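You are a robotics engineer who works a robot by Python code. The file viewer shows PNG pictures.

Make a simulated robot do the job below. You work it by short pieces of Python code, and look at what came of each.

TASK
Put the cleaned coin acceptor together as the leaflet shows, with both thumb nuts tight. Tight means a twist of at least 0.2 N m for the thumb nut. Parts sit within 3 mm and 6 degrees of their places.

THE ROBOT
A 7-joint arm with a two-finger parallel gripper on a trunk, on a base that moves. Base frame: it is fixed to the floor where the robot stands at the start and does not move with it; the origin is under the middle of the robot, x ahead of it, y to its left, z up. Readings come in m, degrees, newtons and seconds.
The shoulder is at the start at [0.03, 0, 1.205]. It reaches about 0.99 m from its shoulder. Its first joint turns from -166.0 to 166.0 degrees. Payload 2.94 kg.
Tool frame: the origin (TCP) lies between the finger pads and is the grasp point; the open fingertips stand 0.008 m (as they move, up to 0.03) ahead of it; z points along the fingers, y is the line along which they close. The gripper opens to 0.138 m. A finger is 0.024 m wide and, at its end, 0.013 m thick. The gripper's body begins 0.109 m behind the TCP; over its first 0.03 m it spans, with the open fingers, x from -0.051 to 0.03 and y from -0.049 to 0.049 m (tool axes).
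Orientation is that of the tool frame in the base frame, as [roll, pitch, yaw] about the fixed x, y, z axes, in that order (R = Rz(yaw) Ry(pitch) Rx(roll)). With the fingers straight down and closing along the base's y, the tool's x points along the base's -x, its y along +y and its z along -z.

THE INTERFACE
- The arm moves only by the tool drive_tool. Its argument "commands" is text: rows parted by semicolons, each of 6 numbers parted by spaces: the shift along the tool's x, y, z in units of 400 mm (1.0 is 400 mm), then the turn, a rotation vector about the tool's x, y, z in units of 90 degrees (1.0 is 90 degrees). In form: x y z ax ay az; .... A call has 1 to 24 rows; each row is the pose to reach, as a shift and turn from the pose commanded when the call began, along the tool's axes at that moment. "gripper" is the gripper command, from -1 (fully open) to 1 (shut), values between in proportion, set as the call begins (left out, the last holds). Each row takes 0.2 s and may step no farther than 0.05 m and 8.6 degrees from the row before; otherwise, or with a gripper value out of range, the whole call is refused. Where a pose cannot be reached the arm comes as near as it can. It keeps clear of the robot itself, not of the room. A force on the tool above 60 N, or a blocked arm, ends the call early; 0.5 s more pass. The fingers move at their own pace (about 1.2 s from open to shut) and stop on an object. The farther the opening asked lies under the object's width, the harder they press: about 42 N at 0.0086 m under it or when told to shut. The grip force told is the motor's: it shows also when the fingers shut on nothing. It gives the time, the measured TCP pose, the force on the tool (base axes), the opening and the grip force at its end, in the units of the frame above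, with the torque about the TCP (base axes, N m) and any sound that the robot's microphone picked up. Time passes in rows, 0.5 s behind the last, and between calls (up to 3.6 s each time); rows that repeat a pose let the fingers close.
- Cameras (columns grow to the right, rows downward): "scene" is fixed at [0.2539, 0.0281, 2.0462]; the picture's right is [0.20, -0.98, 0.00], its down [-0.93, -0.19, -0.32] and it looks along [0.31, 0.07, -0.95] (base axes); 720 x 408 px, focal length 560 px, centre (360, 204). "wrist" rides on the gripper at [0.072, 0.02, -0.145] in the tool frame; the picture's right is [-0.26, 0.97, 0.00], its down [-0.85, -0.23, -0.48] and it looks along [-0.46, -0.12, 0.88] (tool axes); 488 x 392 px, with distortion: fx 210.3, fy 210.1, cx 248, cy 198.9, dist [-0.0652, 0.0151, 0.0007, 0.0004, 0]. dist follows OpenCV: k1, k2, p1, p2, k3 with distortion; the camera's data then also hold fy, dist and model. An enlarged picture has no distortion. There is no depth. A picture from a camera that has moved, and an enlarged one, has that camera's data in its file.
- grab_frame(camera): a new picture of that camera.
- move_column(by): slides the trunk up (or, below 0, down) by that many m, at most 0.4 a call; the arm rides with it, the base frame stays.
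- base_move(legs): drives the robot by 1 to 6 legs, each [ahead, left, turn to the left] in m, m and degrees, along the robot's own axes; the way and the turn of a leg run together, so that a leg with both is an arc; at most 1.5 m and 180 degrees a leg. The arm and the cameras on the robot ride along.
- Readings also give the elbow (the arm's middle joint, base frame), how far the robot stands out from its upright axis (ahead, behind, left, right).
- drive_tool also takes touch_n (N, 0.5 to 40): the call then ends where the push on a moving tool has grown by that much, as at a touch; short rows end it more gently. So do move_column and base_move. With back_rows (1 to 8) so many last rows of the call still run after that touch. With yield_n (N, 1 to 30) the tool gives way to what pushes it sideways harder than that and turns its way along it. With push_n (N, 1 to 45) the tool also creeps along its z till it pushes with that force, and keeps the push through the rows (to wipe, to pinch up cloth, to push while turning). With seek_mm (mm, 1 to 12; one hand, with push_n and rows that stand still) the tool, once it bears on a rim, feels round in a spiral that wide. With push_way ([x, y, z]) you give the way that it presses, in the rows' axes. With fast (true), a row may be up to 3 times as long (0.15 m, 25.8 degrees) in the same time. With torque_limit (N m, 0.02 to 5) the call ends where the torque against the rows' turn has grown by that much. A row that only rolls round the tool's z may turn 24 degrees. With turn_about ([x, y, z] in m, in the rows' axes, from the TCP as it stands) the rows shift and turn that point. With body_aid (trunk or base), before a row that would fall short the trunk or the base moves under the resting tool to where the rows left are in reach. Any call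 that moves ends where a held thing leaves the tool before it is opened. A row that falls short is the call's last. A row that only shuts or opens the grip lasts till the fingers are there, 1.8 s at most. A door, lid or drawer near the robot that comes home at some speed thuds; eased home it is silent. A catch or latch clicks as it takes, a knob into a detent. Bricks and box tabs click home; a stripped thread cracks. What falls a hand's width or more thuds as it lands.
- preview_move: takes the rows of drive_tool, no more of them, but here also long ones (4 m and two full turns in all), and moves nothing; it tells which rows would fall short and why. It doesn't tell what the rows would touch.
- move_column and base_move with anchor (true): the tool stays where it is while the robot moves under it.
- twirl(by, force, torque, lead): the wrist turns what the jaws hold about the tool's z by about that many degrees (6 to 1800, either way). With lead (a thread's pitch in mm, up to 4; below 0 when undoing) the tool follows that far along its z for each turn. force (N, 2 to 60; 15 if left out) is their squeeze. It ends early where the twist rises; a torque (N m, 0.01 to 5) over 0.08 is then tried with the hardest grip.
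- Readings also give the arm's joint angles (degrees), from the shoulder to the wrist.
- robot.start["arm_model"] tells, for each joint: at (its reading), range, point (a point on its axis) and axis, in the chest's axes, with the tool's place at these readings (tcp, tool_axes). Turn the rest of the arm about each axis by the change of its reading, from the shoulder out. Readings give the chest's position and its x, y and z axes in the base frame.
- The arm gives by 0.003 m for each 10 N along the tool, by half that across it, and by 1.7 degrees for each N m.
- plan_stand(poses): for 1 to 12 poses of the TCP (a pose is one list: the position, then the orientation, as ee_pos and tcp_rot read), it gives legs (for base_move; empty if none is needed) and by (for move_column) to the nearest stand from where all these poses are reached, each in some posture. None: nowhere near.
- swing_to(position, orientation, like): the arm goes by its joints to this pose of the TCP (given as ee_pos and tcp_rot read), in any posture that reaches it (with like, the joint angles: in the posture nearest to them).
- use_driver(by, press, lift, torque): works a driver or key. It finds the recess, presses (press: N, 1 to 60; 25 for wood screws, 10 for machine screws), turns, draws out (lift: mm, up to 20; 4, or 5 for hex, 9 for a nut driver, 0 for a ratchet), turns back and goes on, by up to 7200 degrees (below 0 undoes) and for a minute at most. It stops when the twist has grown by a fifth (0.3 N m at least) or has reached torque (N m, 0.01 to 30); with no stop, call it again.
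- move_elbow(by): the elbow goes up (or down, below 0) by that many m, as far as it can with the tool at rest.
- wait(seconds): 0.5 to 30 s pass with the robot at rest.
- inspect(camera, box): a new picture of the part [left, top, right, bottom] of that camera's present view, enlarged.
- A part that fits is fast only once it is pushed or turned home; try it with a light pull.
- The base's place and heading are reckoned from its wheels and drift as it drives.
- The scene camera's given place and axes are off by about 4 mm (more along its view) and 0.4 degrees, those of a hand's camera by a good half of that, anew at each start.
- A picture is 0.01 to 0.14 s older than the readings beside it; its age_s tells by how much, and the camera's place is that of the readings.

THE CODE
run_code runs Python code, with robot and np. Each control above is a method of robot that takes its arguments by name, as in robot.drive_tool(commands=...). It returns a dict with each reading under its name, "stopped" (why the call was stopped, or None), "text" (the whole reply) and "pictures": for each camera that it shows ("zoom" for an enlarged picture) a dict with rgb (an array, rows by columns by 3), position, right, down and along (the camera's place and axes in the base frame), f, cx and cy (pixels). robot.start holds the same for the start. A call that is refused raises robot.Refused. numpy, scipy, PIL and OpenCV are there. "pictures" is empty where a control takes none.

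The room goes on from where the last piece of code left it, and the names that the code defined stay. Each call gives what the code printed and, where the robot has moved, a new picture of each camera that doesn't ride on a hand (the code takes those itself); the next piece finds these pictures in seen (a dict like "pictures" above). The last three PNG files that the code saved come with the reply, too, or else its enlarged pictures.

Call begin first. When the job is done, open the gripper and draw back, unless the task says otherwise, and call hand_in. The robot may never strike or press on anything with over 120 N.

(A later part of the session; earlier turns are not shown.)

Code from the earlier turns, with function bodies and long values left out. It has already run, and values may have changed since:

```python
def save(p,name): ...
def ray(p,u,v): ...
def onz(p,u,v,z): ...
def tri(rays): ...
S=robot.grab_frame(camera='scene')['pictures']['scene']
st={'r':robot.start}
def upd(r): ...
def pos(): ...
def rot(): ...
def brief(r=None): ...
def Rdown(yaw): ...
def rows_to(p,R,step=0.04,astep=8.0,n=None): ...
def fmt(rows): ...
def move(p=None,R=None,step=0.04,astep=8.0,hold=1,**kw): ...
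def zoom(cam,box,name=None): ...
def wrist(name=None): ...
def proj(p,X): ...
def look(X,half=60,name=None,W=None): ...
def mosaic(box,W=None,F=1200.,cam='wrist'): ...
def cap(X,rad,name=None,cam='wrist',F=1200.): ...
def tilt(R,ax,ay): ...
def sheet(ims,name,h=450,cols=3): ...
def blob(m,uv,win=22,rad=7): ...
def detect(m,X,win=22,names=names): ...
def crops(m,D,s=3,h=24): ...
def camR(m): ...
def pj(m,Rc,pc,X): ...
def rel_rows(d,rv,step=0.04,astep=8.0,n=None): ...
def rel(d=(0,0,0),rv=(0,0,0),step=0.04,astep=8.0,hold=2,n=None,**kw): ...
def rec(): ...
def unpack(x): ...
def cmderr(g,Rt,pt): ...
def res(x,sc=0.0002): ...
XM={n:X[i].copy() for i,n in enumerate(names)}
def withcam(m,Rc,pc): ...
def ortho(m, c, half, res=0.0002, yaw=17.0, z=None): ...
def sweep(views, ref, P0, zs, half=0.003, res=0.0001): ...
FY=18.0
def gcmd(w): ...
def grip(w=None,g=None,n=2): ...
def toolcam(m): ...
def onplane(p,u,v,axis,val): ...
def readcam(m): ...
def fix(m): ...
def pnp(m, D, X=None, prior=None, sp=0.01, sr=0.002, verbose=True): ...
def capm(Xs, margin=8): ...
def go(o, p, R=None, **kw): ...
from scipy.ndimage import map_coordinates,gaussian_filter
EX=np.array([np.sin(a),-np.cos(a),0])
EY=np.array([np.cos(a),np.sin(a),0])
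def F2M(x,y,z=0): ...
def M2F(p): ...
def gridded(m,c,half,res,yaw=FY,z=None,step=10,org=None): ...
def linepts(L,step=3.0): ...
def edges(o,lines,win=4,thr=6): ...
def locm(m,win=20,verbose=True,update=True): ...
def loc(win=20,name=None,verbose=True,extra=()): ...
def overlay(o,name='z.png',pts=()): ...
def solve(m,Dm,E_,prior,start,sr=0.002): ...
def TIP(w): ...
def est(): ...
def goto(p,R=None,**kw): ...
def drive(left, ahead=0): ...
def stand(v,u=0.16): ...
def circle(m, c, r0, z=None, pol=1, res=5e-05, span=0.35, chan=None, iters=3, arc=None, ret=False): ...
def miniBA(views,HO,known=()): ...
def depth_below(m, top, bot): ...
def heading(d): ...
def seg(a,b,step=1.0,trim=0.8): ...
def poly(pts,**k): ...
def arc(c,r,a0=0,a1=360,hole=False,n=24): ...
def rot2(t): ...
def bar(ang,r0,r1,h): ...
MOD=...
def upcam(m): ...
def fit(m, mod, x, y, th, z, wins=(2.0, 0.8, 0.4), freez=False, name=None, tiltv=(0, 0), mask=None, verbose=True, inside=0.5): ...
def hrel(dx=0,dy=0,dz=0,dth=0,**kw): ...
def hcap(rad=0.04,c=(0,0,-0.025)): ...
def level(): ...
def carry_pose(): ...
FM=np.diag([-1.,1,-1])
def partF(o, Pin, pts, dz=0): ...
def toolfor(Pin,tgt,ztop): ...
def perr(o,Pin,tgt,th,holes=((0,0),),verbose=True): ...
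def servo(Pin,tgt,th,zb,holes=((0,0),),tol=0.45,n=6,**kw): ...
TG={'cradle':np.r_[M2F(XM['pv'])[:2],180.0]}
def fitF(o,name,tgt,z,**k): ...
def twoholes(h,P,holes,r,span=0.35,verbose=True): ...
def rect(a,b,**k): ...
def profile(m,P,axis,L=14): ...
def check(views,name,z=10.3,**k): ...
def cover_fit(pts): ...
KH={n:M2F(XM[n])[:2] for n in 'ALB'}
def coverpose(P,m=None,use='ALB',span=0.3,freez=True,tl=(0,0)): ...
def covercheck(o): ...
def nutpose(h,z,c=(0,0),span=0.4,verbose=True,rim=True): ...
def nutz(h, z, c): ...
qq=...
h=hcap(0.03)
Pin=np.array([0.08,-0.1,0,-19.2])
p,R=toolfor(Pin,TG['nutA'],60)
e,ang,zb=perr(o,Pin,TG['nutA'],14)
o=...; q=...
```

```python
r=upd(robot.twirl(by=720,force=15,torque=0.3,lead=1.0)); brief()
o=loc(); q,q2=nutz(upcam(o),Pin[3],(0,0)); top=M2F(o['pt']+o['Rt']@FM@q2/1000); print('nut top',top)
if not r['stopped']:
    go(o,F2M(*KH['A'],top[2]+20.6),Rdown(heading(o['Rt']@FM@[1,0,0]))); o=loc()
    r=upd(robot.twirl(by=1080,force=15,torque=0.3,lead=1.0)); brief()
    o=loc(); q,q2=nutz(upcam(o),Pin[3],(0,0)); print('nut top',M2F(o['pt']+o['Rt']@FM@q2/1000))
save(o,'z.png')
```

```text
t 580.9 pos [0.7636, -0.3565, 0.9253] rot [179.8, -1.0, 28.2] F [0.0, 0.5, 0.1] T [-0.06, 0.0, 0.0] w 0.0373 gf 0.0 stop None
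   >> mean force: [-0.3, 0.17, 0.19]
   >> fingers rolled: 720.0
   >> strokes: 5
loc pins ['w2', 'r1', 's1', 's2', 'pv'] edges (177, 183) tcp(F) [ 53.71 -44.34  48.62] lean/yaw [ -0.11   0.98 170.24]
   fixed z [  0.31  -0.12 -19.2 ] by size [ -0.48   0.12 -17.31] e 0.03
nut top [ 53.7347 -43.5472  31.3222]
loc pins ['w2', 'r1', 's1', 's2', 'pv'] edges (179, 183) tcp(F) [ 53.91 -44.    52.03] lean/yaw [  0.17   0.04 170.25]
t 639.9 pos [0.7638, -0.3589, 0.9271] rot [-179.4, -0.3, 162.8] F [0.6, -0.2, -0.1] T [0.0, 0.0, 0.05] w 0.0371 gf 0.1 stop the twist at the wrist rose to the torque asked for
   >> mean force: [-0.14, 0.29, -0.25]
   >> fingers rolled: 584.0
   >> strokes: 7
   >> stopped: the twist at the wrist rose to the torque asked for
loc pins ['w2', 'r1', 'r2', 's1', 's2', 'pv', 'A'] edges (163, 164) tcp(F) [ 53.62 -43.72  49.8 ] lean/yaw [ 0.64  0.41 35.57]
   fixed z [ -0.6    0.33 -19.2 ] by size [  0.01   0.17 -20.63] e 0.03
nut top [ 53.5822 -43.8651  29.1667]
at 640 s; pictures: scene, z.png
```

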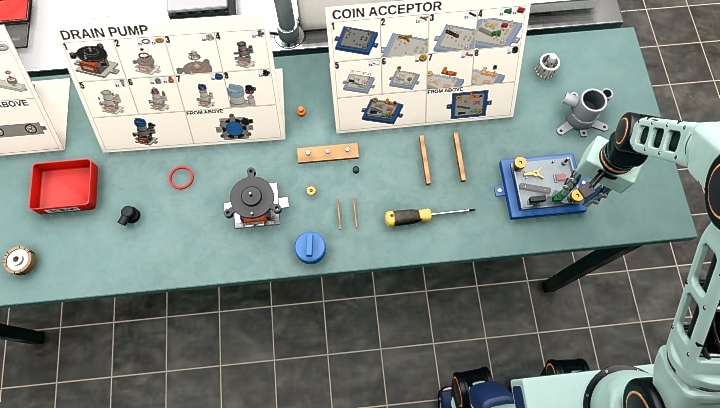

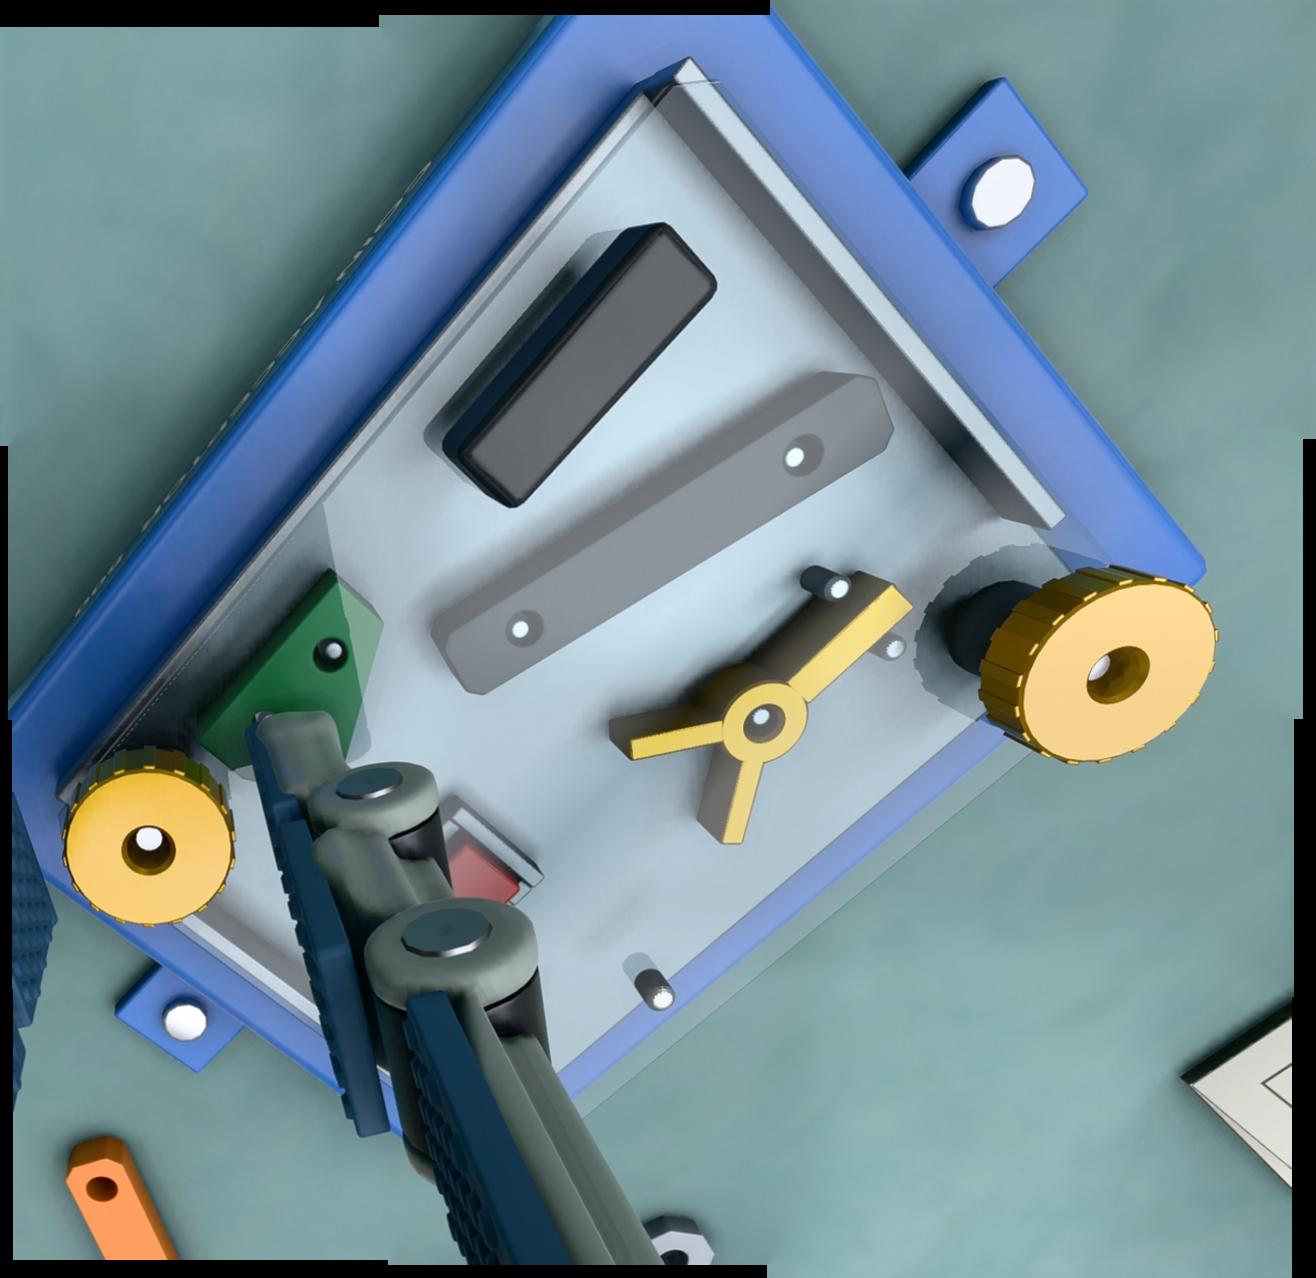

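```python
def ribphase(o,n):
    c=F2M(*KH[n],28.4); a=np.radians(np.arange(0,360,0.5)); g=o['rgb'][...,0].astype(float); acc=0
    for r in(12.85,13.0,13.15):
        uv=proj(o,c+r/1000*(np.outer(np.cos(a),EX)+np.outer(np.sin(a),EY))); pr=map_coordinates(g,[uv[:,1],uv[:,0]],order=1); acc=acc+(pr*np.exp(-18j*a)).mean()
    return round(float(-np.degrees(np.angle(acc))/18),2),round(float(abs(acc)),1)
def torquetest(n,goal=0.27):
    o=st['o']; p0=ribphase(o,n)
    grip(0.030,n=2); grip(g=1.0,n=4); r=upd(robot.wait(seconds=0.5)); brief(); t0=r['torque'][2]
    tot=0
    for k in range(14):
        r=rel(rv=(0,0,0.5),hold=3); tot+=0.5; tz=np.mean([upd(robot.wait(seconds=0.5))['torque'][2] for _ in range(2)]); print(tot,'Tz %.3f'%tz,st['r']['mean force'],st['r']['tcp_rot'])
        if tz>goal or r['stopped']: break
    grip(0.037,n=4); o=loc(); print('rib phase before/after',p0,ribphase(o,n)); return o
o=torquetest('A'); save(o,'z.png')
```

```text
t 642.6 pos [0.7639, -0.3587, 0.9271] rot [-179.4, -0.3, 162.9] F [0.6, 0.7, -0.7] T [0.01, 0.02, -0.01] w 0.0258 gf 41.4 stop None
   >> mean force: [0.17, 0.82, -0.04]
0.5 Tz 0.110 [0.04, 0.12, 0.01] [-179.4, -0.4, 162.4]
1.0 Tz 0.115 [0.47, 0.22, 0.05] [-179.5, -0.4, 162.0]
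1.5 Tz 0.100 [-0.11, -0.03, 0.23] [-179.4, -0.4, 161.6]
2.0 Tz 0.090 [0.19, -0.2, -0.28] [-179.4, -0.4, 161.0]
2.5 Tz 0.080 [0.08, -0.43, -0.12] [-179.3, -0.3, 160.6]
3.0 Tz 0.105 [-0.32, -0.37, 0.44] [-179.4, -0.4, 160.1]
3.5 Tz 0.095 [0.03, -0.06, 0.18] [-179.3, -0.4, 159.5]
4.0 Tz 0.100 [0.08, -0.03, 0.05] [-179.4, -0.4, 159.1]
4.5 Tz 0.105 [-0.16, -0.23, -0.41] [-179.4, -0.4, 158.6]
5.0 Tz 0.110 [0.04, 0.07, -0.07] [-179.5, -0.5, 158.2]
5.5 Tz 0.105 [-0.25, 0.02, 0.12] [-179.5, -0.6, 157.5]
6.0 Tz 0.100 [2.08, 0.61, -0.1] [-179.3, -0.3, 157.0]
6.5 Tz 0.100 [2.54, 0.72, 0.03] [-179.2, -0.3, 156.6]
7.0 Tz 0.110 [-0.33, 0.24, 0.21] [-179.1, -0.4, 156.0]
loc pins ['w2', 'r1', 'r2', 's1', 's2', 'pv', 'A'] edges (157, 160) tcp(F) [ 53.35 -43.55  49.81] lean/yaw [ 0.88  0.27 42.41]
rib phase before/after (-1.08, 65.2) (-7.86, 70.5)
at 670 s; pictures: scene, z.png
```

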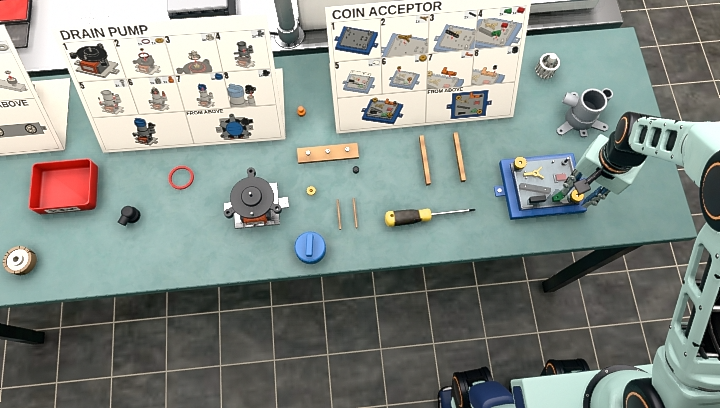

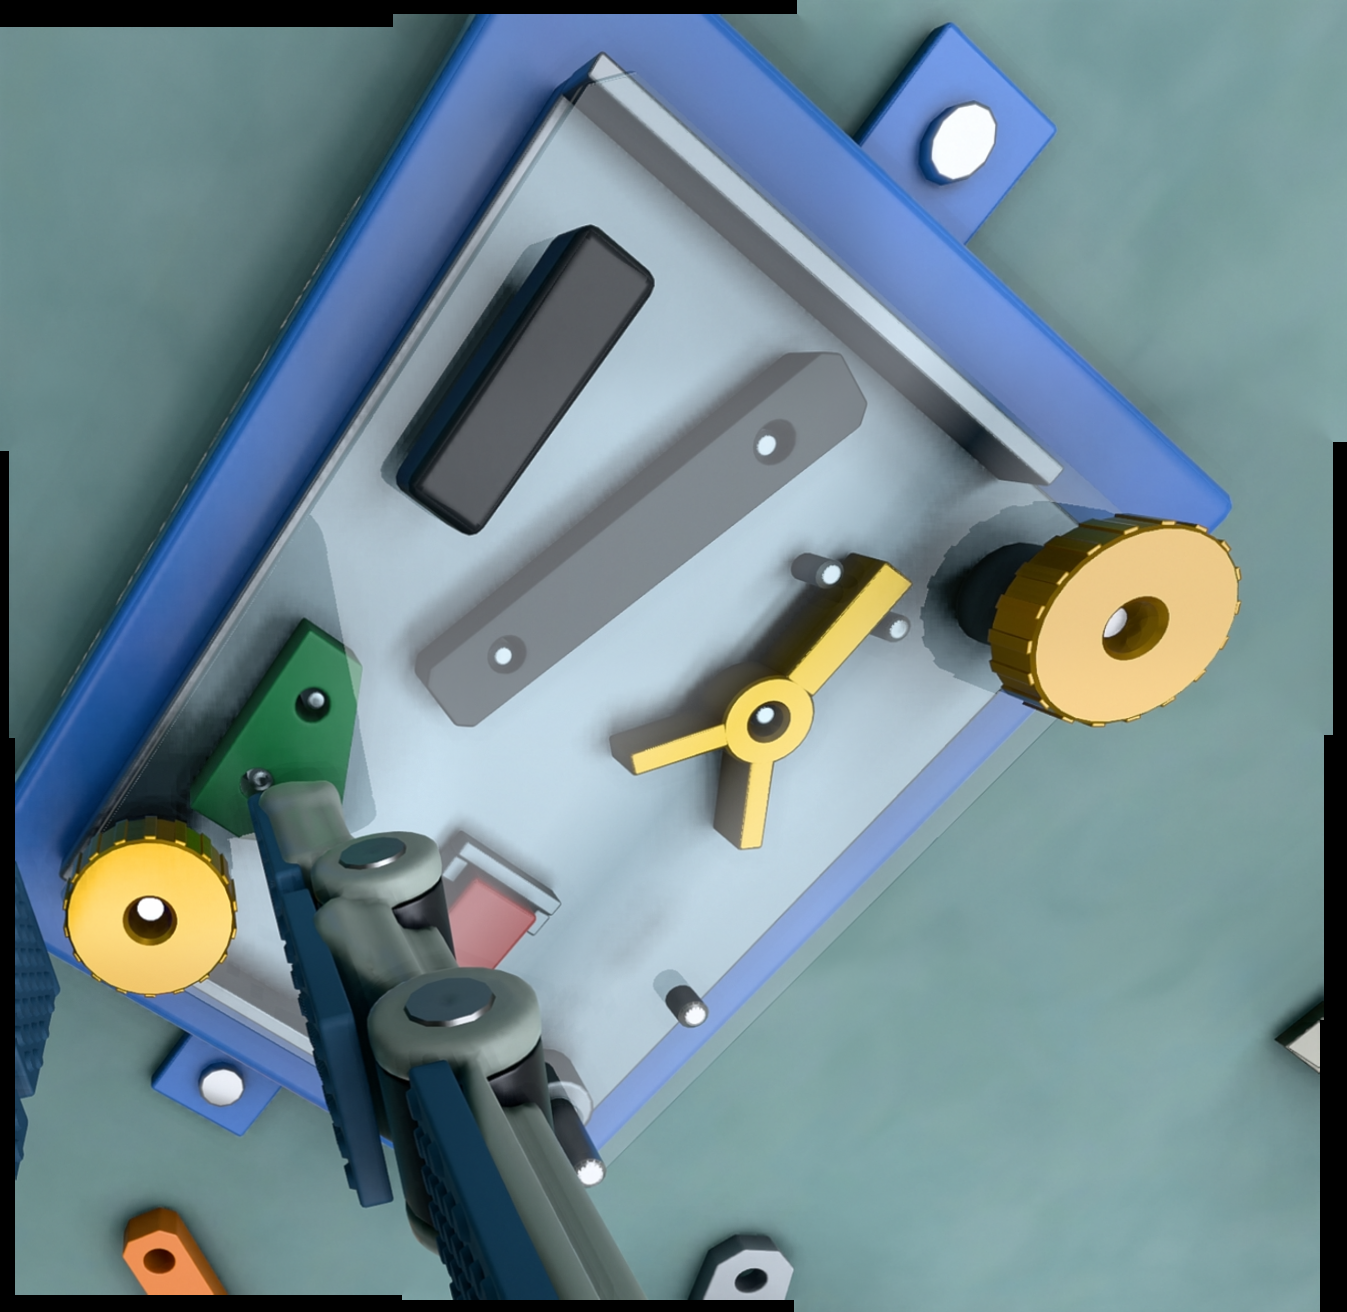

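```python
p0=ribphase(o,'A')
grip(0.030,n=2); grip(g=1.0,n=4); brief(); tot=0
for k in range(15):
    r=rel(rv=(0,0,3),astep=1.0,hold=0,torque_limit=0.45); t1=r['torque'][2]; tot+=3; stp=r['stopped']
    ts=[upd(robot.wait(seconds=0.5))['torque'][2] for _ in range(3)]; print(tot,'Tz',t1,ts,st['r']['mean force'],st['r']['tcp_rot'],st['r']['gripper_width'])
    if np.mean(ts)>0.27 or stp: break
o=loc(); print(p0,ribphase(o,'A')); save(hcap(0.03),'z.png')
```

```text
t 672.6 pos [0.7639, -0.3586, 0.9271] rot [-179.1, -0.4, 156.0] F [0.7, -0.8, -0.1] T [0.04, 0.02, 0.02] w 0.0262 gf 41.7 stop None
   >> mean force: [-0.13, 0.02, -0.2]
   >> joints allow a turn about the tool's z of: [190.0, -260.0]
3 Tz 0.34 [0.14, 0.12, 0.14] [-0.03, 3.01, 0.01] [-179.2, -0.6, 153.1] 0.0262
6 Tz 0.13 [0.12, 0.07, 0.09] [0.8, -2.86, -2.65] [-179.3, -0.4, 150.2] 0.0262
9 Tz 0.23 [0.12, 0.13, 0.11] [1.01, -2.21, 0.19] [-179.5, -0.3, 146.7] 0.0262
12 Tz 0.21 [0.12, 0.08, 0.09] [-0.18, -0.11, -0.13] [-179.4, -0.3, 144.1] 0.0255
15 Tz 0.13 [0.09, 0.07, 0.1] [-0.38, -0.08, -0.38] [-179.2, -0.2, 141.0] 0.0255
18 Tz 0.11 [0.1, 0.08, 0.1] [-0.33, -0.61, -0.08] [-179.5, -0.3, 137.9] 0.0255
21 Tz 0.06 [0.06, 0.0, -0.02] [2.51, 0.98, 0.17] [-179.3, -0.2, 134.9] 0.0253
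24 Tz -0.06 [-0.05, -0.08, -0.04] [-1.16, 0.23, -3.04] [-179.4, 0.0, 131.8] 0.0246
27 Tz 0.07 [0.08, 0.09, 0.05] [-0.16, -2.98, -0.32] [-179.6, -0.1, 129.0] 0.0246
30 Tz 0.38 [0.14, 0.11, 0.11] [-0.61, 0.18, -0.03] [-179.6, -0.1, 126.2] 0.0241
33 Tz 0.36 [0.16, 0.09, 0.07] [-0.28, -0.41, -0.06] [-179.5, -0.1, 123.1] 0.0241
36 Tz 0.18 [0.11, 0.09, 0.1] [0.14, -0.32, 0.51] [-179.6, -0.1, 120.2] 0.0241
39 Tz 0.38 [0.15, 0.14, 0.1] [-0.43, -0.16, 2.45] [-179.6, 0.3, 117.0] 0.0241
42 Tz 0.39 [0.15, 0.12, 0.1] [-0.11, -0.1, 0.14] [-179.5, 0.2, 114.0] 0.0241
45 Tz 0.41 [0.13, 0.17, 0.09] [0.3, -0.2, -0.14] [-179.5, 0.2, 111.0] 0.0241
loc pins ['w1', 'w2', 'r1', 'r2', 's1', 'pv', 'A'] edges (160, 185) tcp(F) [ 53.6  -43.55  49.8 ] lean/yaw [ 0.52 -0.2  87.41]
(-7.86, 70.5) (-9.59, 31.8)
at 711 s; pictures: scene, z.png
```

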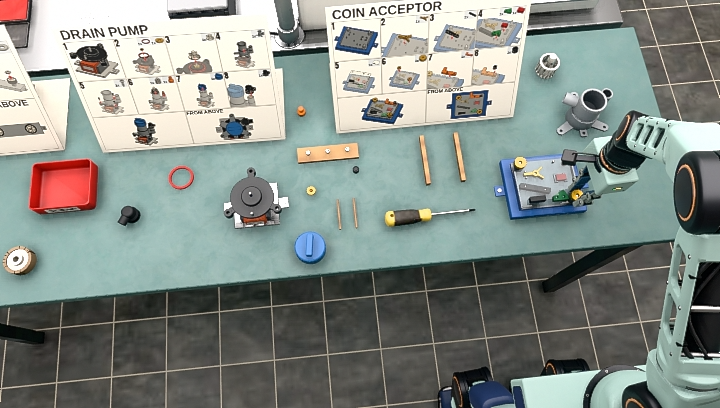

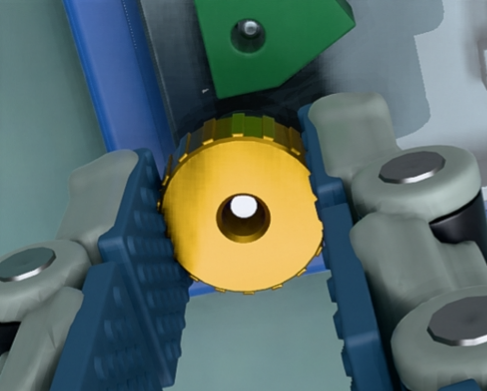

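```python
for s_ in (0.5,2,5,10,10):
    r=upd(robot.wait(seconds=s_)); print(r['time'],r['torque'],r['tcp_rot'],r['gripper_width'])
o=loc()
r=rel(rv=(0,0,2.0),n=8,hold=0,torque_limit=0.45); print('slow 1.25 deg/s',r['time'],r['torque'],r['tcp_rot'],r['stopped'])
for s_ in (0.5,0.5,0.5,2):
    r=upd(robot.wait(seconds=s_)); print(r['time'],r['torque'],r['tcp_rot'],r['gripper_width'])
o=loc()
grip(0.037,n=4); o=loc(); print(ribphase(o,'A')); q,q2=nutz(upcam(o),-20.6,(0,0)); print('nut top',M2F(o['pt']+o['Rt']@FM@q2/1000)); save(hcap(0.03),'z.png')
```

```text
711.6 [0.01, -0.02, 0.11] [-179.5, 0.2, 111.0] 0.0241
713.6 [-0.03, 0.03, 0.12] [-179.5, 0.2, 111.0] 0.0241
718.6 [0.01, -0.04, 0.08] [-179.5, 0.2, 111.0] 0.0241
728.6 [0.03, 0.0, 0.09] [-179.5, 0.2, 111.0] 0.0241
738.6 [0.0, 0.01, 0.1] [-179.5, 0.2, 111.0] 0.0241
loc pins ['w1', 'w2', 'r1', 'r2', 's1', 's2', 'pv', 'A'] edges (158, 184) tcp(F) [ 53.6  -43.55  49.8 ] lean/yaw [ 0.51 -0.19 87.44]
slow 1.25 deg/s 740.7 [-0.02, -0.04, 0.24] [-179.5, 0.2, 109.5] None
741.2 [0.0, -0.02, 0.13] [-179.6, 0.2, 109.4] 0.0241
741.7 [0.0, -0.05, 0.12] [-179.6, 0.2, 109.3] 0.0241
742.2 [0.01, 0.01, 0.13] [-179.6, 0.2, 109.3] 0.0241
744.2 [-0.03, -0.01, 0.1] [-179.6, 0.2, 109.3] 0.0241
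loc pins ['w1', 'w2', 'r1', 'r2', 's1', 's2', 'pv', 'A'] edges (163, 182) tcp(F) [ 53.65 -43.52  49.87] lean/yaw [ 0.51 -0.17 89.22]
loc pins ['w1', 'w2', 'r1', 'r2', 's1', 'pv', 'A'] edges (156, 182) tcp(F) [ 53.64 -43.54  49.86] lean/yaw [ 0.51 -0.18 89.72]
(8.84, 52.8)
   fixed z [ -0.25   0.02 -20.6 ] by size [ -0.    -0.06 -21.26] e 0.04
nut top [ 53.7068 -43.7879  28.6032]
at 745 s; pictures: scene, z.png
```

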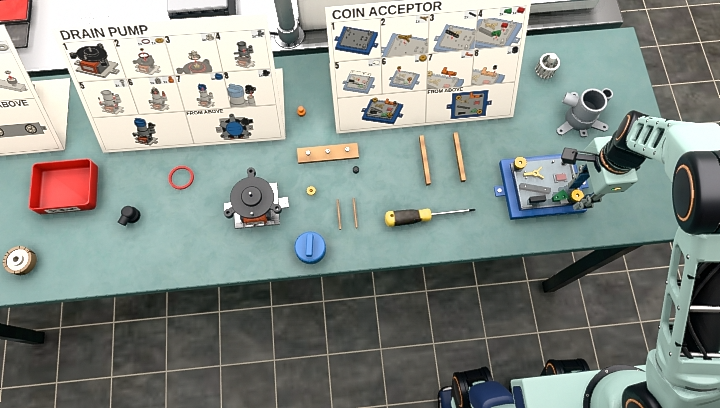

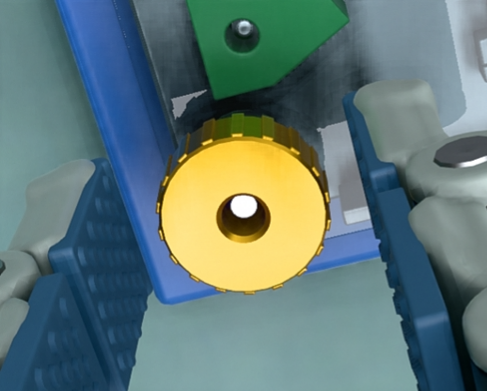

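```python
hrel(0,0,20,step=0.005); hrel(0,0,20,step=0.02); grip(0.042,n=2); o=loc()
go(o,F2M(*KH['B'],85),Rdown(FY+10),step=0.025); o=loc()
Pn=np.array([0,0,0,-20.5]); o=servo(Pn,np.r_[KH['B'],100.],14,35,tol=1.0,n=3)
o=servo(Pn,np.r_[KH['B'],100.],14,15,tol=0.6,n=4,touch_n=6); print(ribphase(o,'B'))
ws=[]
for k in range(3):
    grip(0.030,n=2); grip(0.021,n=3); ws.append(st['r']['gripper_width']); brief(); grip(0.036,n=3)
    if k<2: rel(rv=(0,0,15))
o=loc(name='z.png'); print(ws,ribphase(o,'B'))
```

```text
loc pins ['w1', 'w2', 'r1', 'r2', 's1', 's2', 'pv', 'A', 'B', 'L'] edges (208, 213) tcp(F) [ 54.11 -44.03  89.32] lean/yaw [ 0.45 -0.12 89.72]
loc pins ['w1', 'w2', 'r1', 'r2', 's1', 's2', 'pv', 'B'] edges (209, 220) tcp(F) [-54.24  43.46  84.35] lean/yaw [  0.2    0.5  -10.34]
loc pins ['w1', 'w2', 'r1', 'r2', 's1', 's2', 'pv', 'B'] edges (207, 216) tcp(F) [-54.58  45.08  70.44] lean/yaw [-0.19 -0.13 -9.79]
   hole err [[-0.93, 1.08]] ang -0.21 bottom z [35.94]
loc pins ['w1', 'w2', 'r1', 'r2', 's1', 's2', 'pv', 'B'] edges (204, 216) tcp(F) [-53.4   44.01  69.42] lean/yaw [-0.18 -0.12 -9.78]
   hole err [[0.25, 0.0]] ang -0.22 bottom z [34.92]
loc pins ['w2', 'r1', 'r2', 's1', 'pv', 'B'] edges (184, 209) tcp(F) [-53.08  44.06  49.27] lean/yaw [  0.34  -0.01 -10.27]
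   hole err [[0.9, 0.05]] ang 0.27 bottom z [14.77]
loc pins ['w2', 'r1', 'r2', 's1', 's2', 'pv', 'B'] edges (177, 208) tcp(F) [-54.06  44.22  49.39] lean/yaw [  0.34  -0.   -10.26]
   hole err [[-0.08, 0.2]] ang 0.26 bottom z [14.89]
(-5.8, 73.6)
t 757.1 pos [0.8133, -0.2274, 0.9266] rot [180.0, 0.1, -151.7] F [-1.2, 0.0, -0.6] T [0.03, 0.04, 0.0] w 0.0259 gf 20.2 stop None
   >> mean force: [-0.06, 0.15, -0.03]
   >> joints allow a turn about the tool's z of: [220.0, -210.0]
t 761.0 pos [0.8134, -0.2274, 0.9266] rot [180.0, 0.2, -166.8] F [-0.1, 0.1, 0.0] T [-0.02, -0.04, -0.01] w 0.0257 gf 16.6 stop None
   >> mean force: [-0.24, 0.23, 0.33]
   >> joints allow a turn about the tool's z of: [210.0, -220.0]
t 764.8 pos [0.8131, -0.2262, 0.9266] rot [179.9, 0.1, 178.6] F [-0.3, 2.0, -0.5] T [0.03, -0.01, 0.02] w 0.0243 gf 12.1 stop None
   >> mean force: [0.27, 0.89, 0.09]
   >> joints allow a turn about the tool's z of: [190.0, -240.0]
loc pins ['r1', 'r2', 's1', 's2', 'pv', 'B'] edges (169, 182) tcp(F) [-53.48  44.53  49.27] lean/yaw [ 0.1  -0.05 19.92]
[0.0259, 0.0257, 0.0243] (-5.74, 67.5)
at 766 s; pictures: scene, z.png
```

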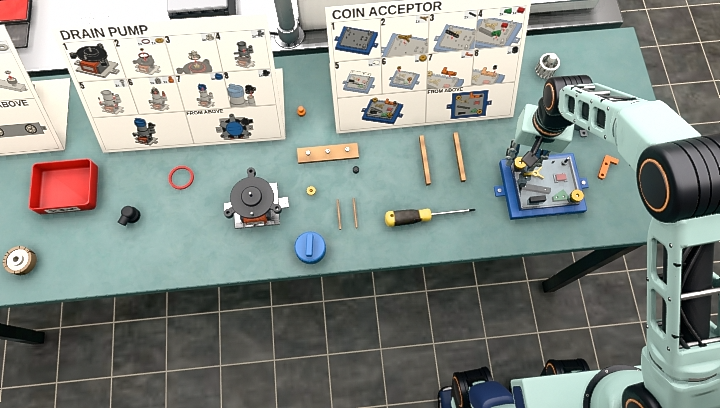

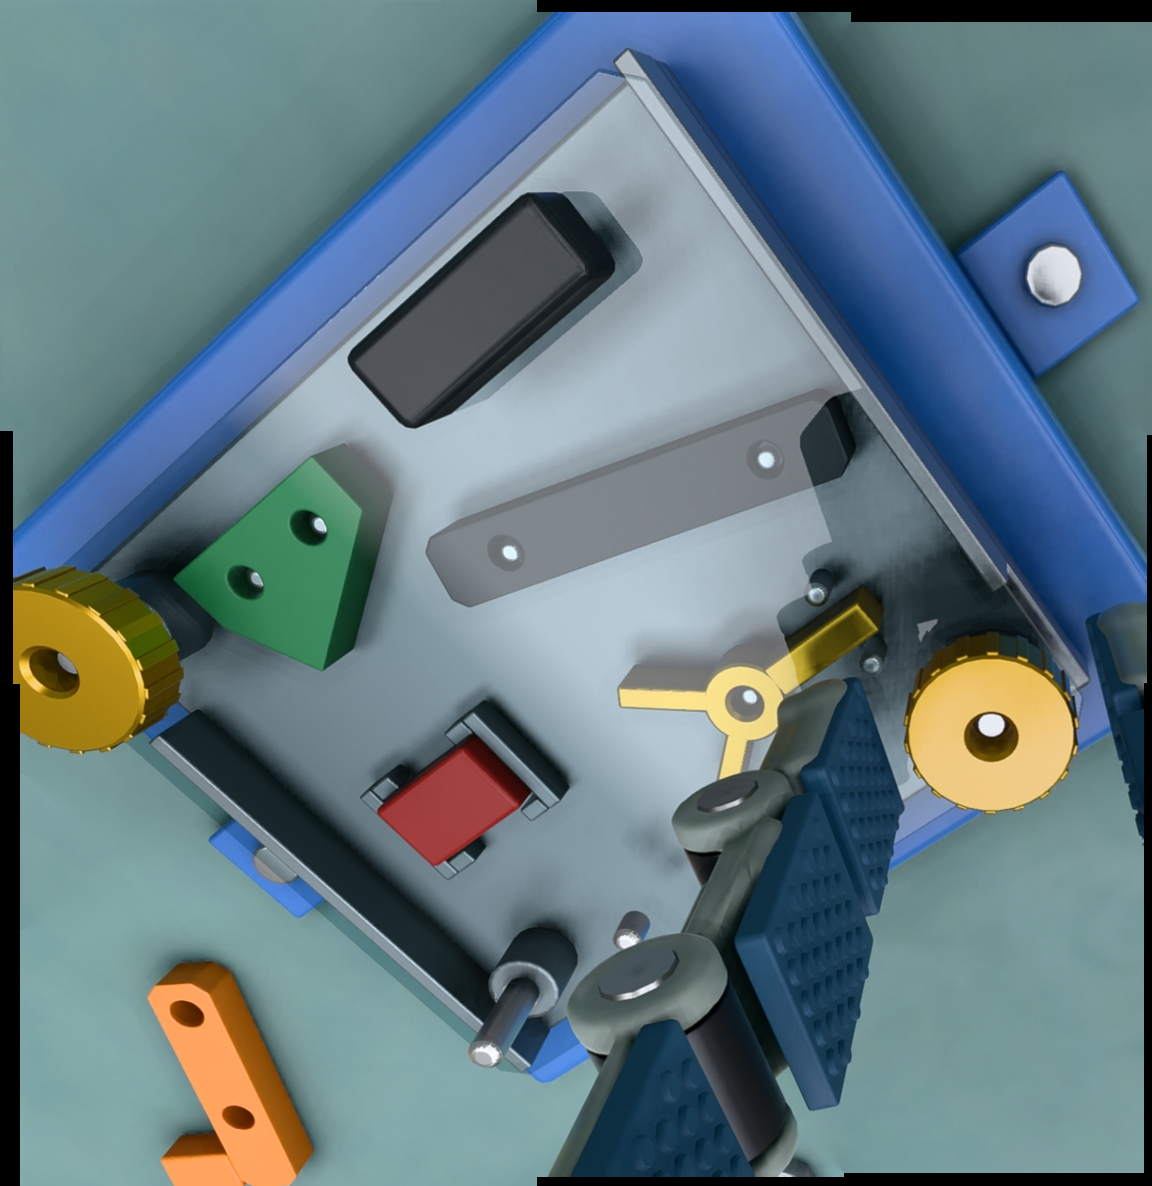

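```python
grip(0.030,n=2); grip(g=1.0,n=4); brief()
for ang,n in ((3,3),(6,3),(12,3),(3,3)):
    r=rel(rv=(0,0,ang),n=n,hold=0,torque_limit=0.55); t1=r['torque'][2]; stp=r['stopped']
    ts=[upd(robot.wait(seconds=0.5))['torque'][2] for _ in range(3)]; print(ang,'deg at',ang/n/0.2,'deg/s: Tz',t1,ts,st['r']['mean force'],st['r']['tcp_rot'],st['r']['gripper_width'],stp)
    if stp: print(r['text']); break
grip(0.037,n=4); o=loc(); print(ribphase(o,'B')); q,q2=nutz(upcam(o),-20.3,(0,0)); print('nut top',M2F(o['pt']+o['Rt']@FM@q2/1000)); save(hcap(0.03),'z.png')
```

```text
t 768.0 pos [0.8132, -0.2262, 0.9265] rot [179.9, 0.1, 178.6] F [0.3, -0.4, -0.4] T [0.0, 0.06, 0.0] w 0.0245 gf 41.3 stop None
   >> mean force: [0.23, 0.24, 0.01]
   >> joints allow a turn about the tool's z of: [190.0, -240.0]
3 deg at 5.0 deg/s: Tz 0.37 [0.11, 0.1, 0.13] [-0.4, -0.32, 0.42] [179.9, 0.1, 175.7] 0.0245 None
6 deg at 10.0 deg/s: Tz 0.37 [0.19, 0.1, 0.13] [2.65, 1.29, -0.05] [-179.7, 0.2, 169.5] 0.0245 None
12 deg at 20.0 deg/s: Tz 0.36 [0.17, 0.13, 0.15] [0.78, -2.36, -0.05] [-179.8, 0.1, 157.6] 0.0245 None
3 deg at 5.0 deg/s: Tz 0.31 [0.15, 0.13, 0.09] [0.5, -2.56, -0.09] [-179.8, 0.0, 154.7] 0.0245 None
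loc pins ['r1', 'r2', 's1', 'B'] edges (139, 151) tcp(F) [-53.38  44.59  50.07] lean/yaw [ 0.21  0.04 43.84]
(-9.58, 67.5)
   fixed z [ -1.02   0.09 -20.3 ] by size [ -0.62  -0.01 -21.29] e 0.02
nut top [-53.7595  44.0742  28.7825]
at 780 s; pictures: scene, z.png
```

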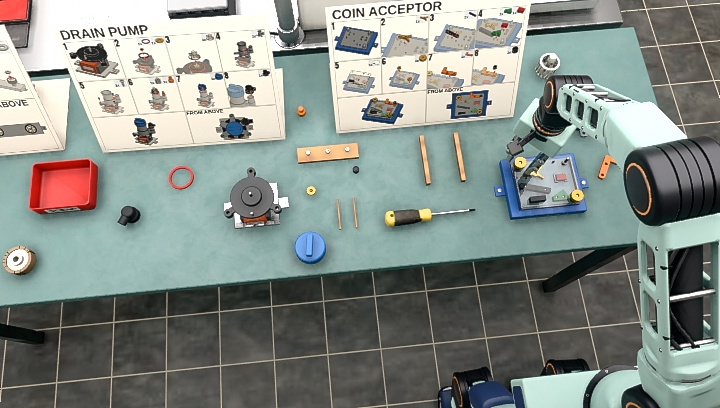

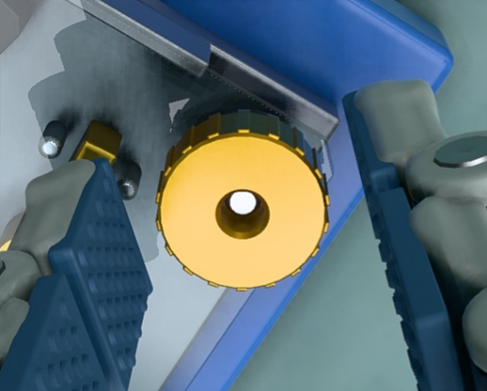

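```python
LOG=[]
def upd(r):
    if 'ee_pos' in r:
        st['r']=r
        for l in r['text'].split('\n'):
            if any(w in l.lower() for w in('sound','heard','click','thud','crack')): LOG.append((r['time'],l)); print('SOUND',r['time'],l)
    return r
hrel(0,0,20,step=0.005); hrel(0,0,50,step=0.02); grip(0.09,n=3); o=loc()
CV=onz(S,608,167,0.86); VV=[]
for yaw in (-50,17,85):
    goto([CV[0]-0.01,CV[1],0.99],Rdown(yaw)); goto([CV[0]-0.01,CV[1],0.955],Rdown(yaw)); VV.append(fix(cap(CV,0.06)))
sheet([gridded(m,CV,0.045,0.00015,17,step=10) for m in VV],'sheet.png',600,3); print(CV)
```

```text
loc pins ['r1', 'r2', 's1', 's2', 'pv', 'B', 'L'] edges (153, 153) tcp(F) [-53.88  45.08 121.02] lean/yaw [ 0.05  0.03 43.76]
[ 0.8497 -0.4272  0.86  ]
at 793 s; pictures: scene, sheet.png
```

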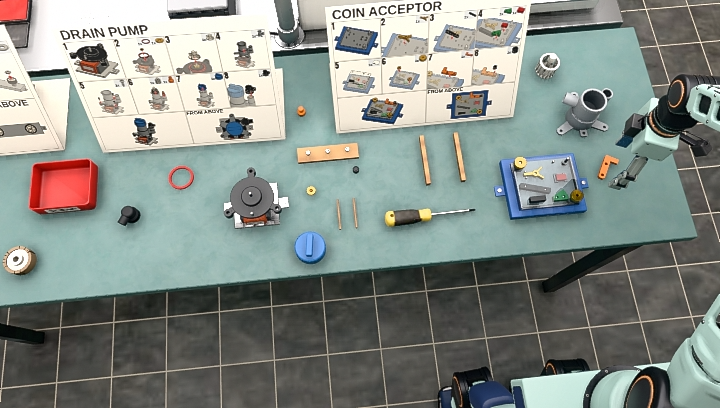

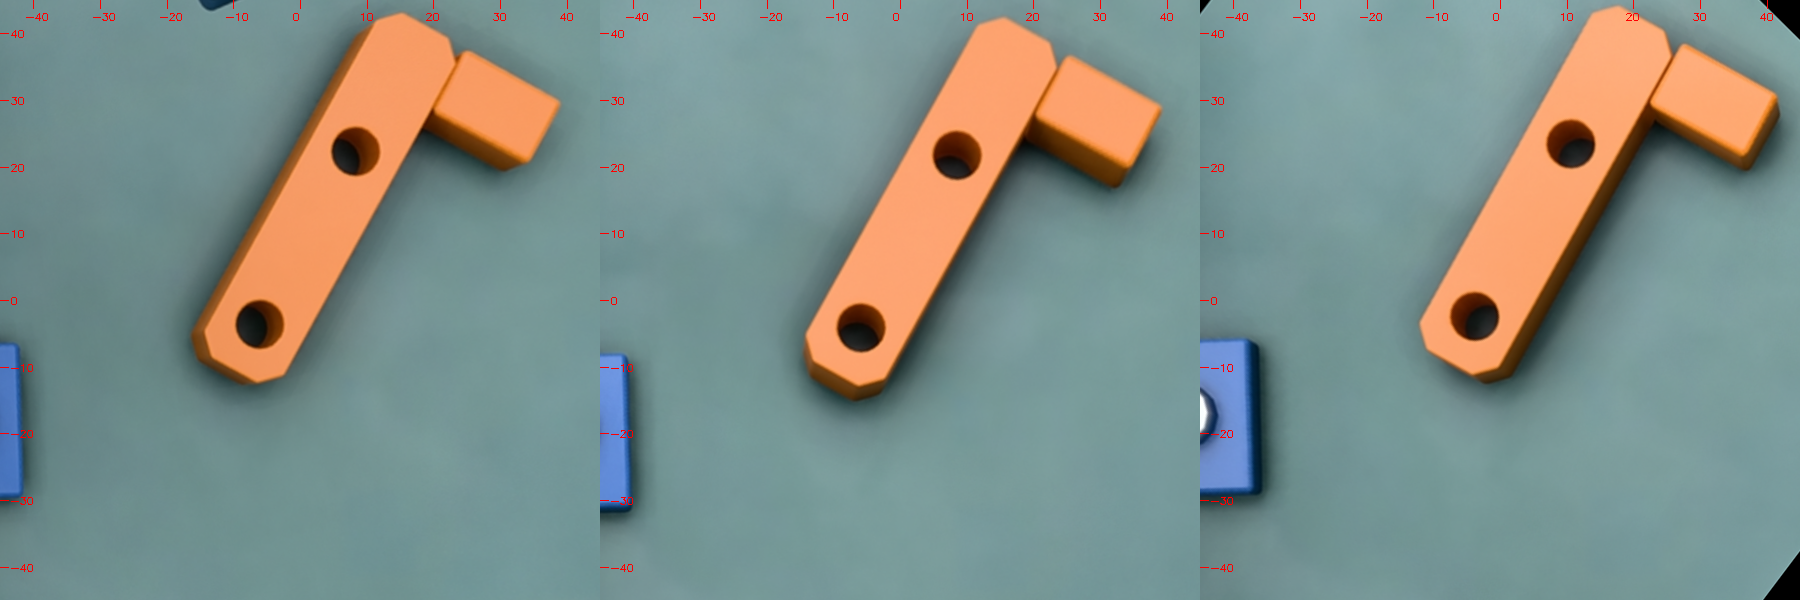

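```python
fv=ortho(VV[0],CV,0.045,0.00015,17)[1]
HV={}
for n,l in dict(e=[(260,324),(261,327),(275,316)],m=[(355,151),(357,155),(371,144)]).items():
    HV[n]=[]
    for i,q in enumerate(l):
        c,r,e=circle(VV[i],fv(*q),0.0036,chan=[0.5,0.5,0]); HV[n].append((i,proj(VV[i],c),r,e))
    print(n,[(round(h[2]*1000,2),round(h[3],2)) for h in HV[n]])
XV,VVc,e=miniBA(VV,HV); print(XV,e,np.linalg.norm(XV['e']-XV['m']))
hv=heading(XV['e']-XV['m']); print(hv)
sheet([gridded(m,XV['m'],0.042,0.0001,hv+90,step=5) for m in VVc[1:]],'sheet.png',840,2)
# the cover's pin, from two views
e=est(); goto([0.79,-0.30,1.0],Rdown(FY)); o=loc(); R_=[]
for yaw in (FY,FY+80,FY-70):
    go(o,F2M(20,20,95),Rdown(yaw)); o=loc(); b=blob(o,proj(o,F2M(22.0,42.3,22.0)),14,9); R_.append(ray(o,*b[0])); print(np.round(b[1:],2))
X,e=tri(R_); CPIN=M2F(X); print('cover pin',CPIN,e,'L',M2F(XM['L']),np.linalg.norm(CPIN[:2]-KH['L']))
```

```text
e [(np.float64(3.6), 0.02), (np.float64(3.6), 0.03), (np.float64(3.6), 0.02)]
m [(np.float64(3.61), 0.03), (np.float64(3.61), 0.02), (np.float64(3.61), 0.02)]
{'e': array([ 0.8456, -0.4231,  0.8561]), 'm': array([ 0.8751, -0.4294,  0.856 ])} 0.3796473178023832 0.03014747648964842
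167.94839573996848
loc pins ['w1', 'w2', 'r1', 'r2', 's1', 's2', 'pv', 'A', 'L'] edges (205, 208) tcp(F) [  8.23  -3.03 125.04] lean/yaw [-0.03  0.08  0.48]
loc pins ['w1', 'w2', 'r1', 'r2', 's1', 's2', 'pv', 'A', 'L'] edges (181, 191) tcp(F) [20.54 21.62 95.02] lean/yaw [-0.15 -0.44 -0.12]
[104.7    7.52   0.22]
loc pins ['w1', 'w2', 'r1', 'r2', 's1', 's2', 'pv', 'A'] edges (188, 196) tcp(F) [18.88 18.6  93.83] lean/yaw [  0.06  -0.23 -80.34]
[120.53   7.99   0.17]
loc pins ['w1', 'w2', 'r1', 'r2', 's1', 's2', 'pv', 'B'] edges (203, 210) tcp(F) [20.62 20.53 95.6 ] lean/yaw [ 0.06  0.1  70.05]
[125.95   7.79   0.29]
cover pin [22.256  42.1111 21.5429] [7.936289578742045e-05, 1.1475061753639868e-05, 8.200517056294781e-05] L [51.7129 42.1273 31.2568] 29.456943590737243
at 803 s; pictures: scene, sheet.png
```

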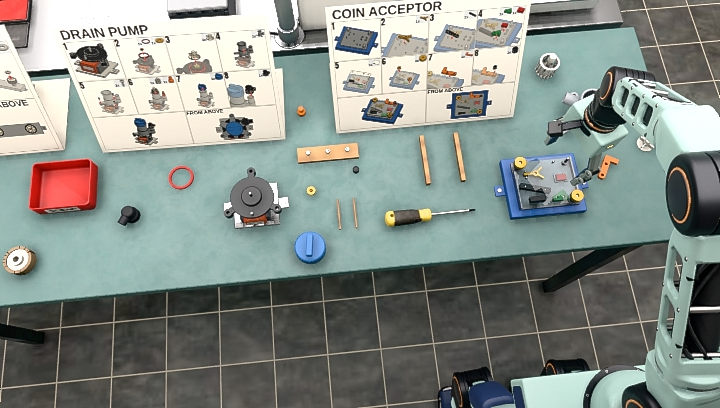

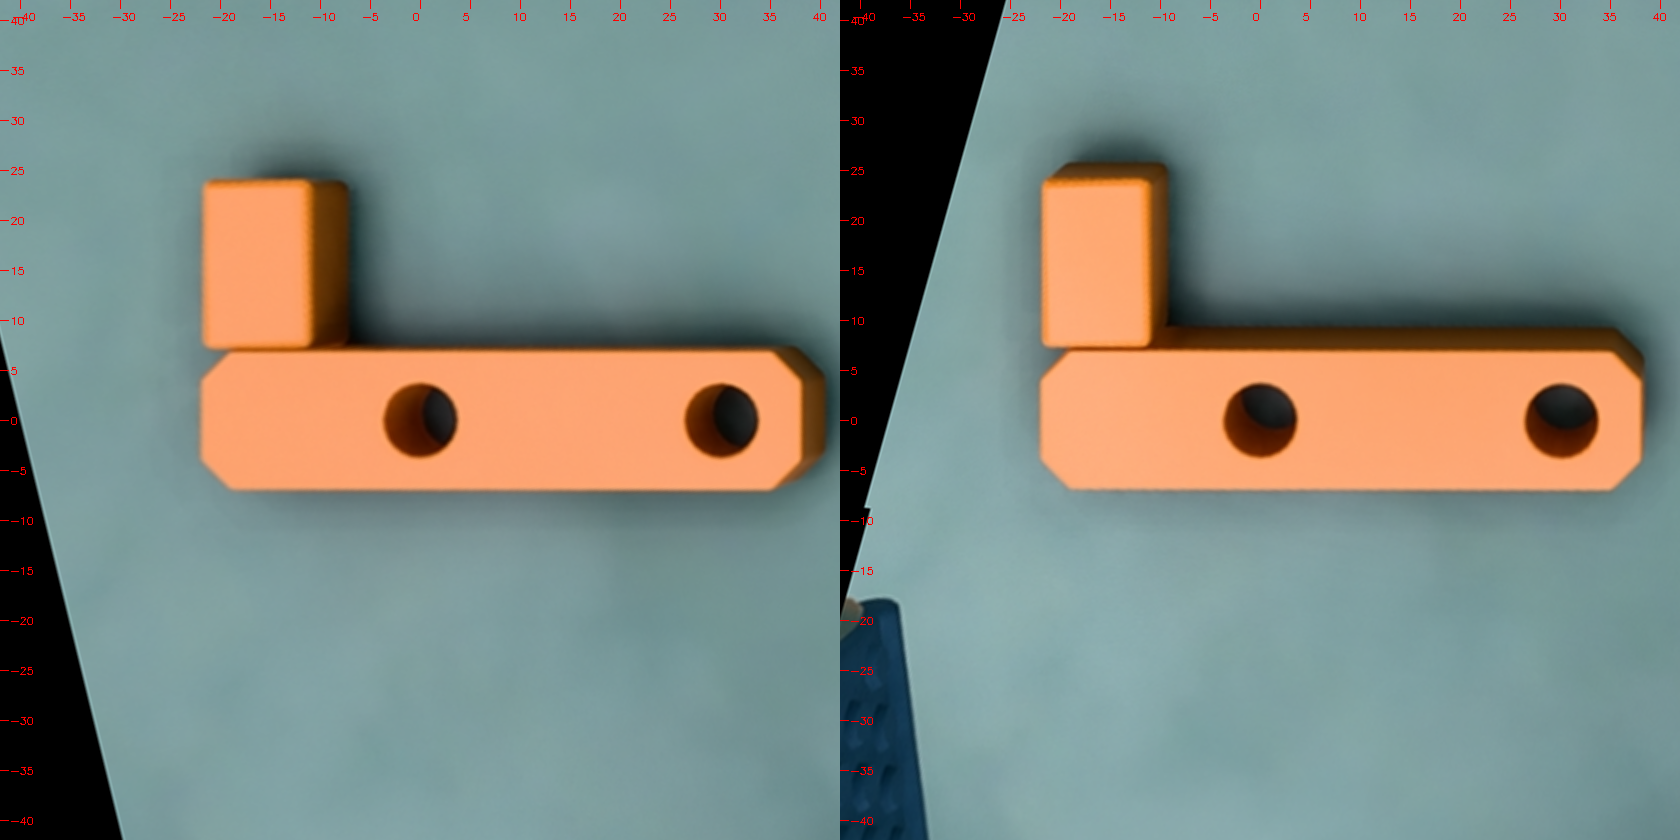

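```python
k=29.85/30.15; LH=[(0,0),(29.85,0)]
MOD['lever']=np.vstack([arc(LH[0],3.58,hole=True),arc(LH[1],3.58,hole=True),seg((-18.7,-6.9),(35,-6.9)),seg((35,-6.9),(37.8,-4)),seg((37.8,-4),(37.8,4)),seg((37.8,4),(35,6.9)),seg((35,6.9),(-9,6.9)),seg((-21.7,4),(-21.7,-4)),seg((-21.7,-4),(-18.7,-6.9))])
def twoholes(h,P,holes,r,span=0.35,verbose=True,chan=None):
    holes=np.array(holes,float); z=P[3]; D0=np.linalg.norm(holes[1]-holes[0])
    cs=[circle(h,np.r_[P[:2]+rot2(P[2])@q,z]/1000,r/1000,span=span,chan=chan) for q in holes]
    c=np.array([x[0] for x in cs])*1000; o_=h['position']*1000
    def pose(c):
        th=heading(c[1]-c[0])-heading(holes[1]-holes[0]); th=(th-P[2]+180)%360-180+P[2]
        return np.r_[c[:,:2].mean(0)-rot2(th)@holes.mean(0),th,c[0,2]]
    k=D0/np.linalg.norm(c[1]-c[0]); c2=o_+(c-o_)*k
    if verbose: print('holes: fixed z',pose(c).round(2),'by scale',pose(c2).round(2),[(round(x[1]*1000,2),round(x[2],2)) for x in cs])
    return pose(c),pose(c2)
gv=XV['m'][:2]+rot2(hv)@[0.010,0]
grip(0.034,n=3); e=est(); goto([*e['pt'][:2],0.99]); goto([gv[0],gv[1],0.99],Rdown(hv-180)); goto([gv[0],gv[1],0.90],Rdown(hv-180),step=0.02); brief()
h=hcap(0.045,(0,0,-0.042)); zt=858-est()['pt'][2]*1000
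P_=fit(h,MOD['lever'],10,0,180,zt,wins=(3,2,0.8,0.4)); P_,P2=twoholes(h,P_,LH,3.58)
g_=P_[:2]+rot2(P_[2])@[10,0]
hrel(g_[0],g_[1],zt+27,P_[2]-180,step=0.004,touch_n=5)
r=hrel(0,0,-9,step=0.0007,hold=0,touch_n=2.5); upd(robot.wait(seconds=0.5)); brief(); print(est()['pt'])
h=hcap(0.045); P_=fit(h,MOD['lever'],10,0,180,-22.5,wins=(3,2,0.8,0.4),name='z.png'); P_,P2=twoholes(h,P_,LH,3.58)
```

```text
t 807.8 pos [0.8667, -0.427, 0.8996] rot [179.8, 0.0, 167.8] F [-0.2, 0.4, 0.2] T [-0.03, 0.01, 0.02] w 0.034 gf 0.0 stop None
   >> mean force: [-0.02, -0.12, -0.57]
   >> joints allow a turn about the tool's z of: [200.0, -230.0]
fit x,y,th,z [  9.09  -1.61 180.05 -42.24] n 168 / 173 bias -0.04 mad 0.05
holes: fixed z [  9.06  -1.56 180.14 -42.24] by scale [  8.92  -1.51 180.14 -41.81] [(np.float64(3.7), 0.02), (np.float64(3.66), 0.02)]
STOPPED: stopped in row 9: the force on the tool changed by as much as was asked; the commanded pose now lies on the row's line, as far along as the tool got
t 812.1 pos [0.8653, -0.426, 0.8798] rot [179.8, 0.0, 167.8] F [0.9, -0.2, -0.2] T [-0.01, 0.0, -0.01] w 0.0336 gf 0.1 stop None
   >> mean force: [0.33, 0.26, -0.28]
[ 0.8651 -0.4259  0.8791]
fit x,y,th,z [ 10.72  -1.26 180.02 -22.5 ] n 158 / 173 bias -0.05 mad 0.06
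holes: fixed z [ 10.73  -1.22 180.08 -22.5 ] by scale [ 10.32  -1.08 180.08 -21.45] [(np.float64(3.73), 0.02), (np.float64(3.68), 0.02)]
at 812 s; pictures: scene, z.png
```

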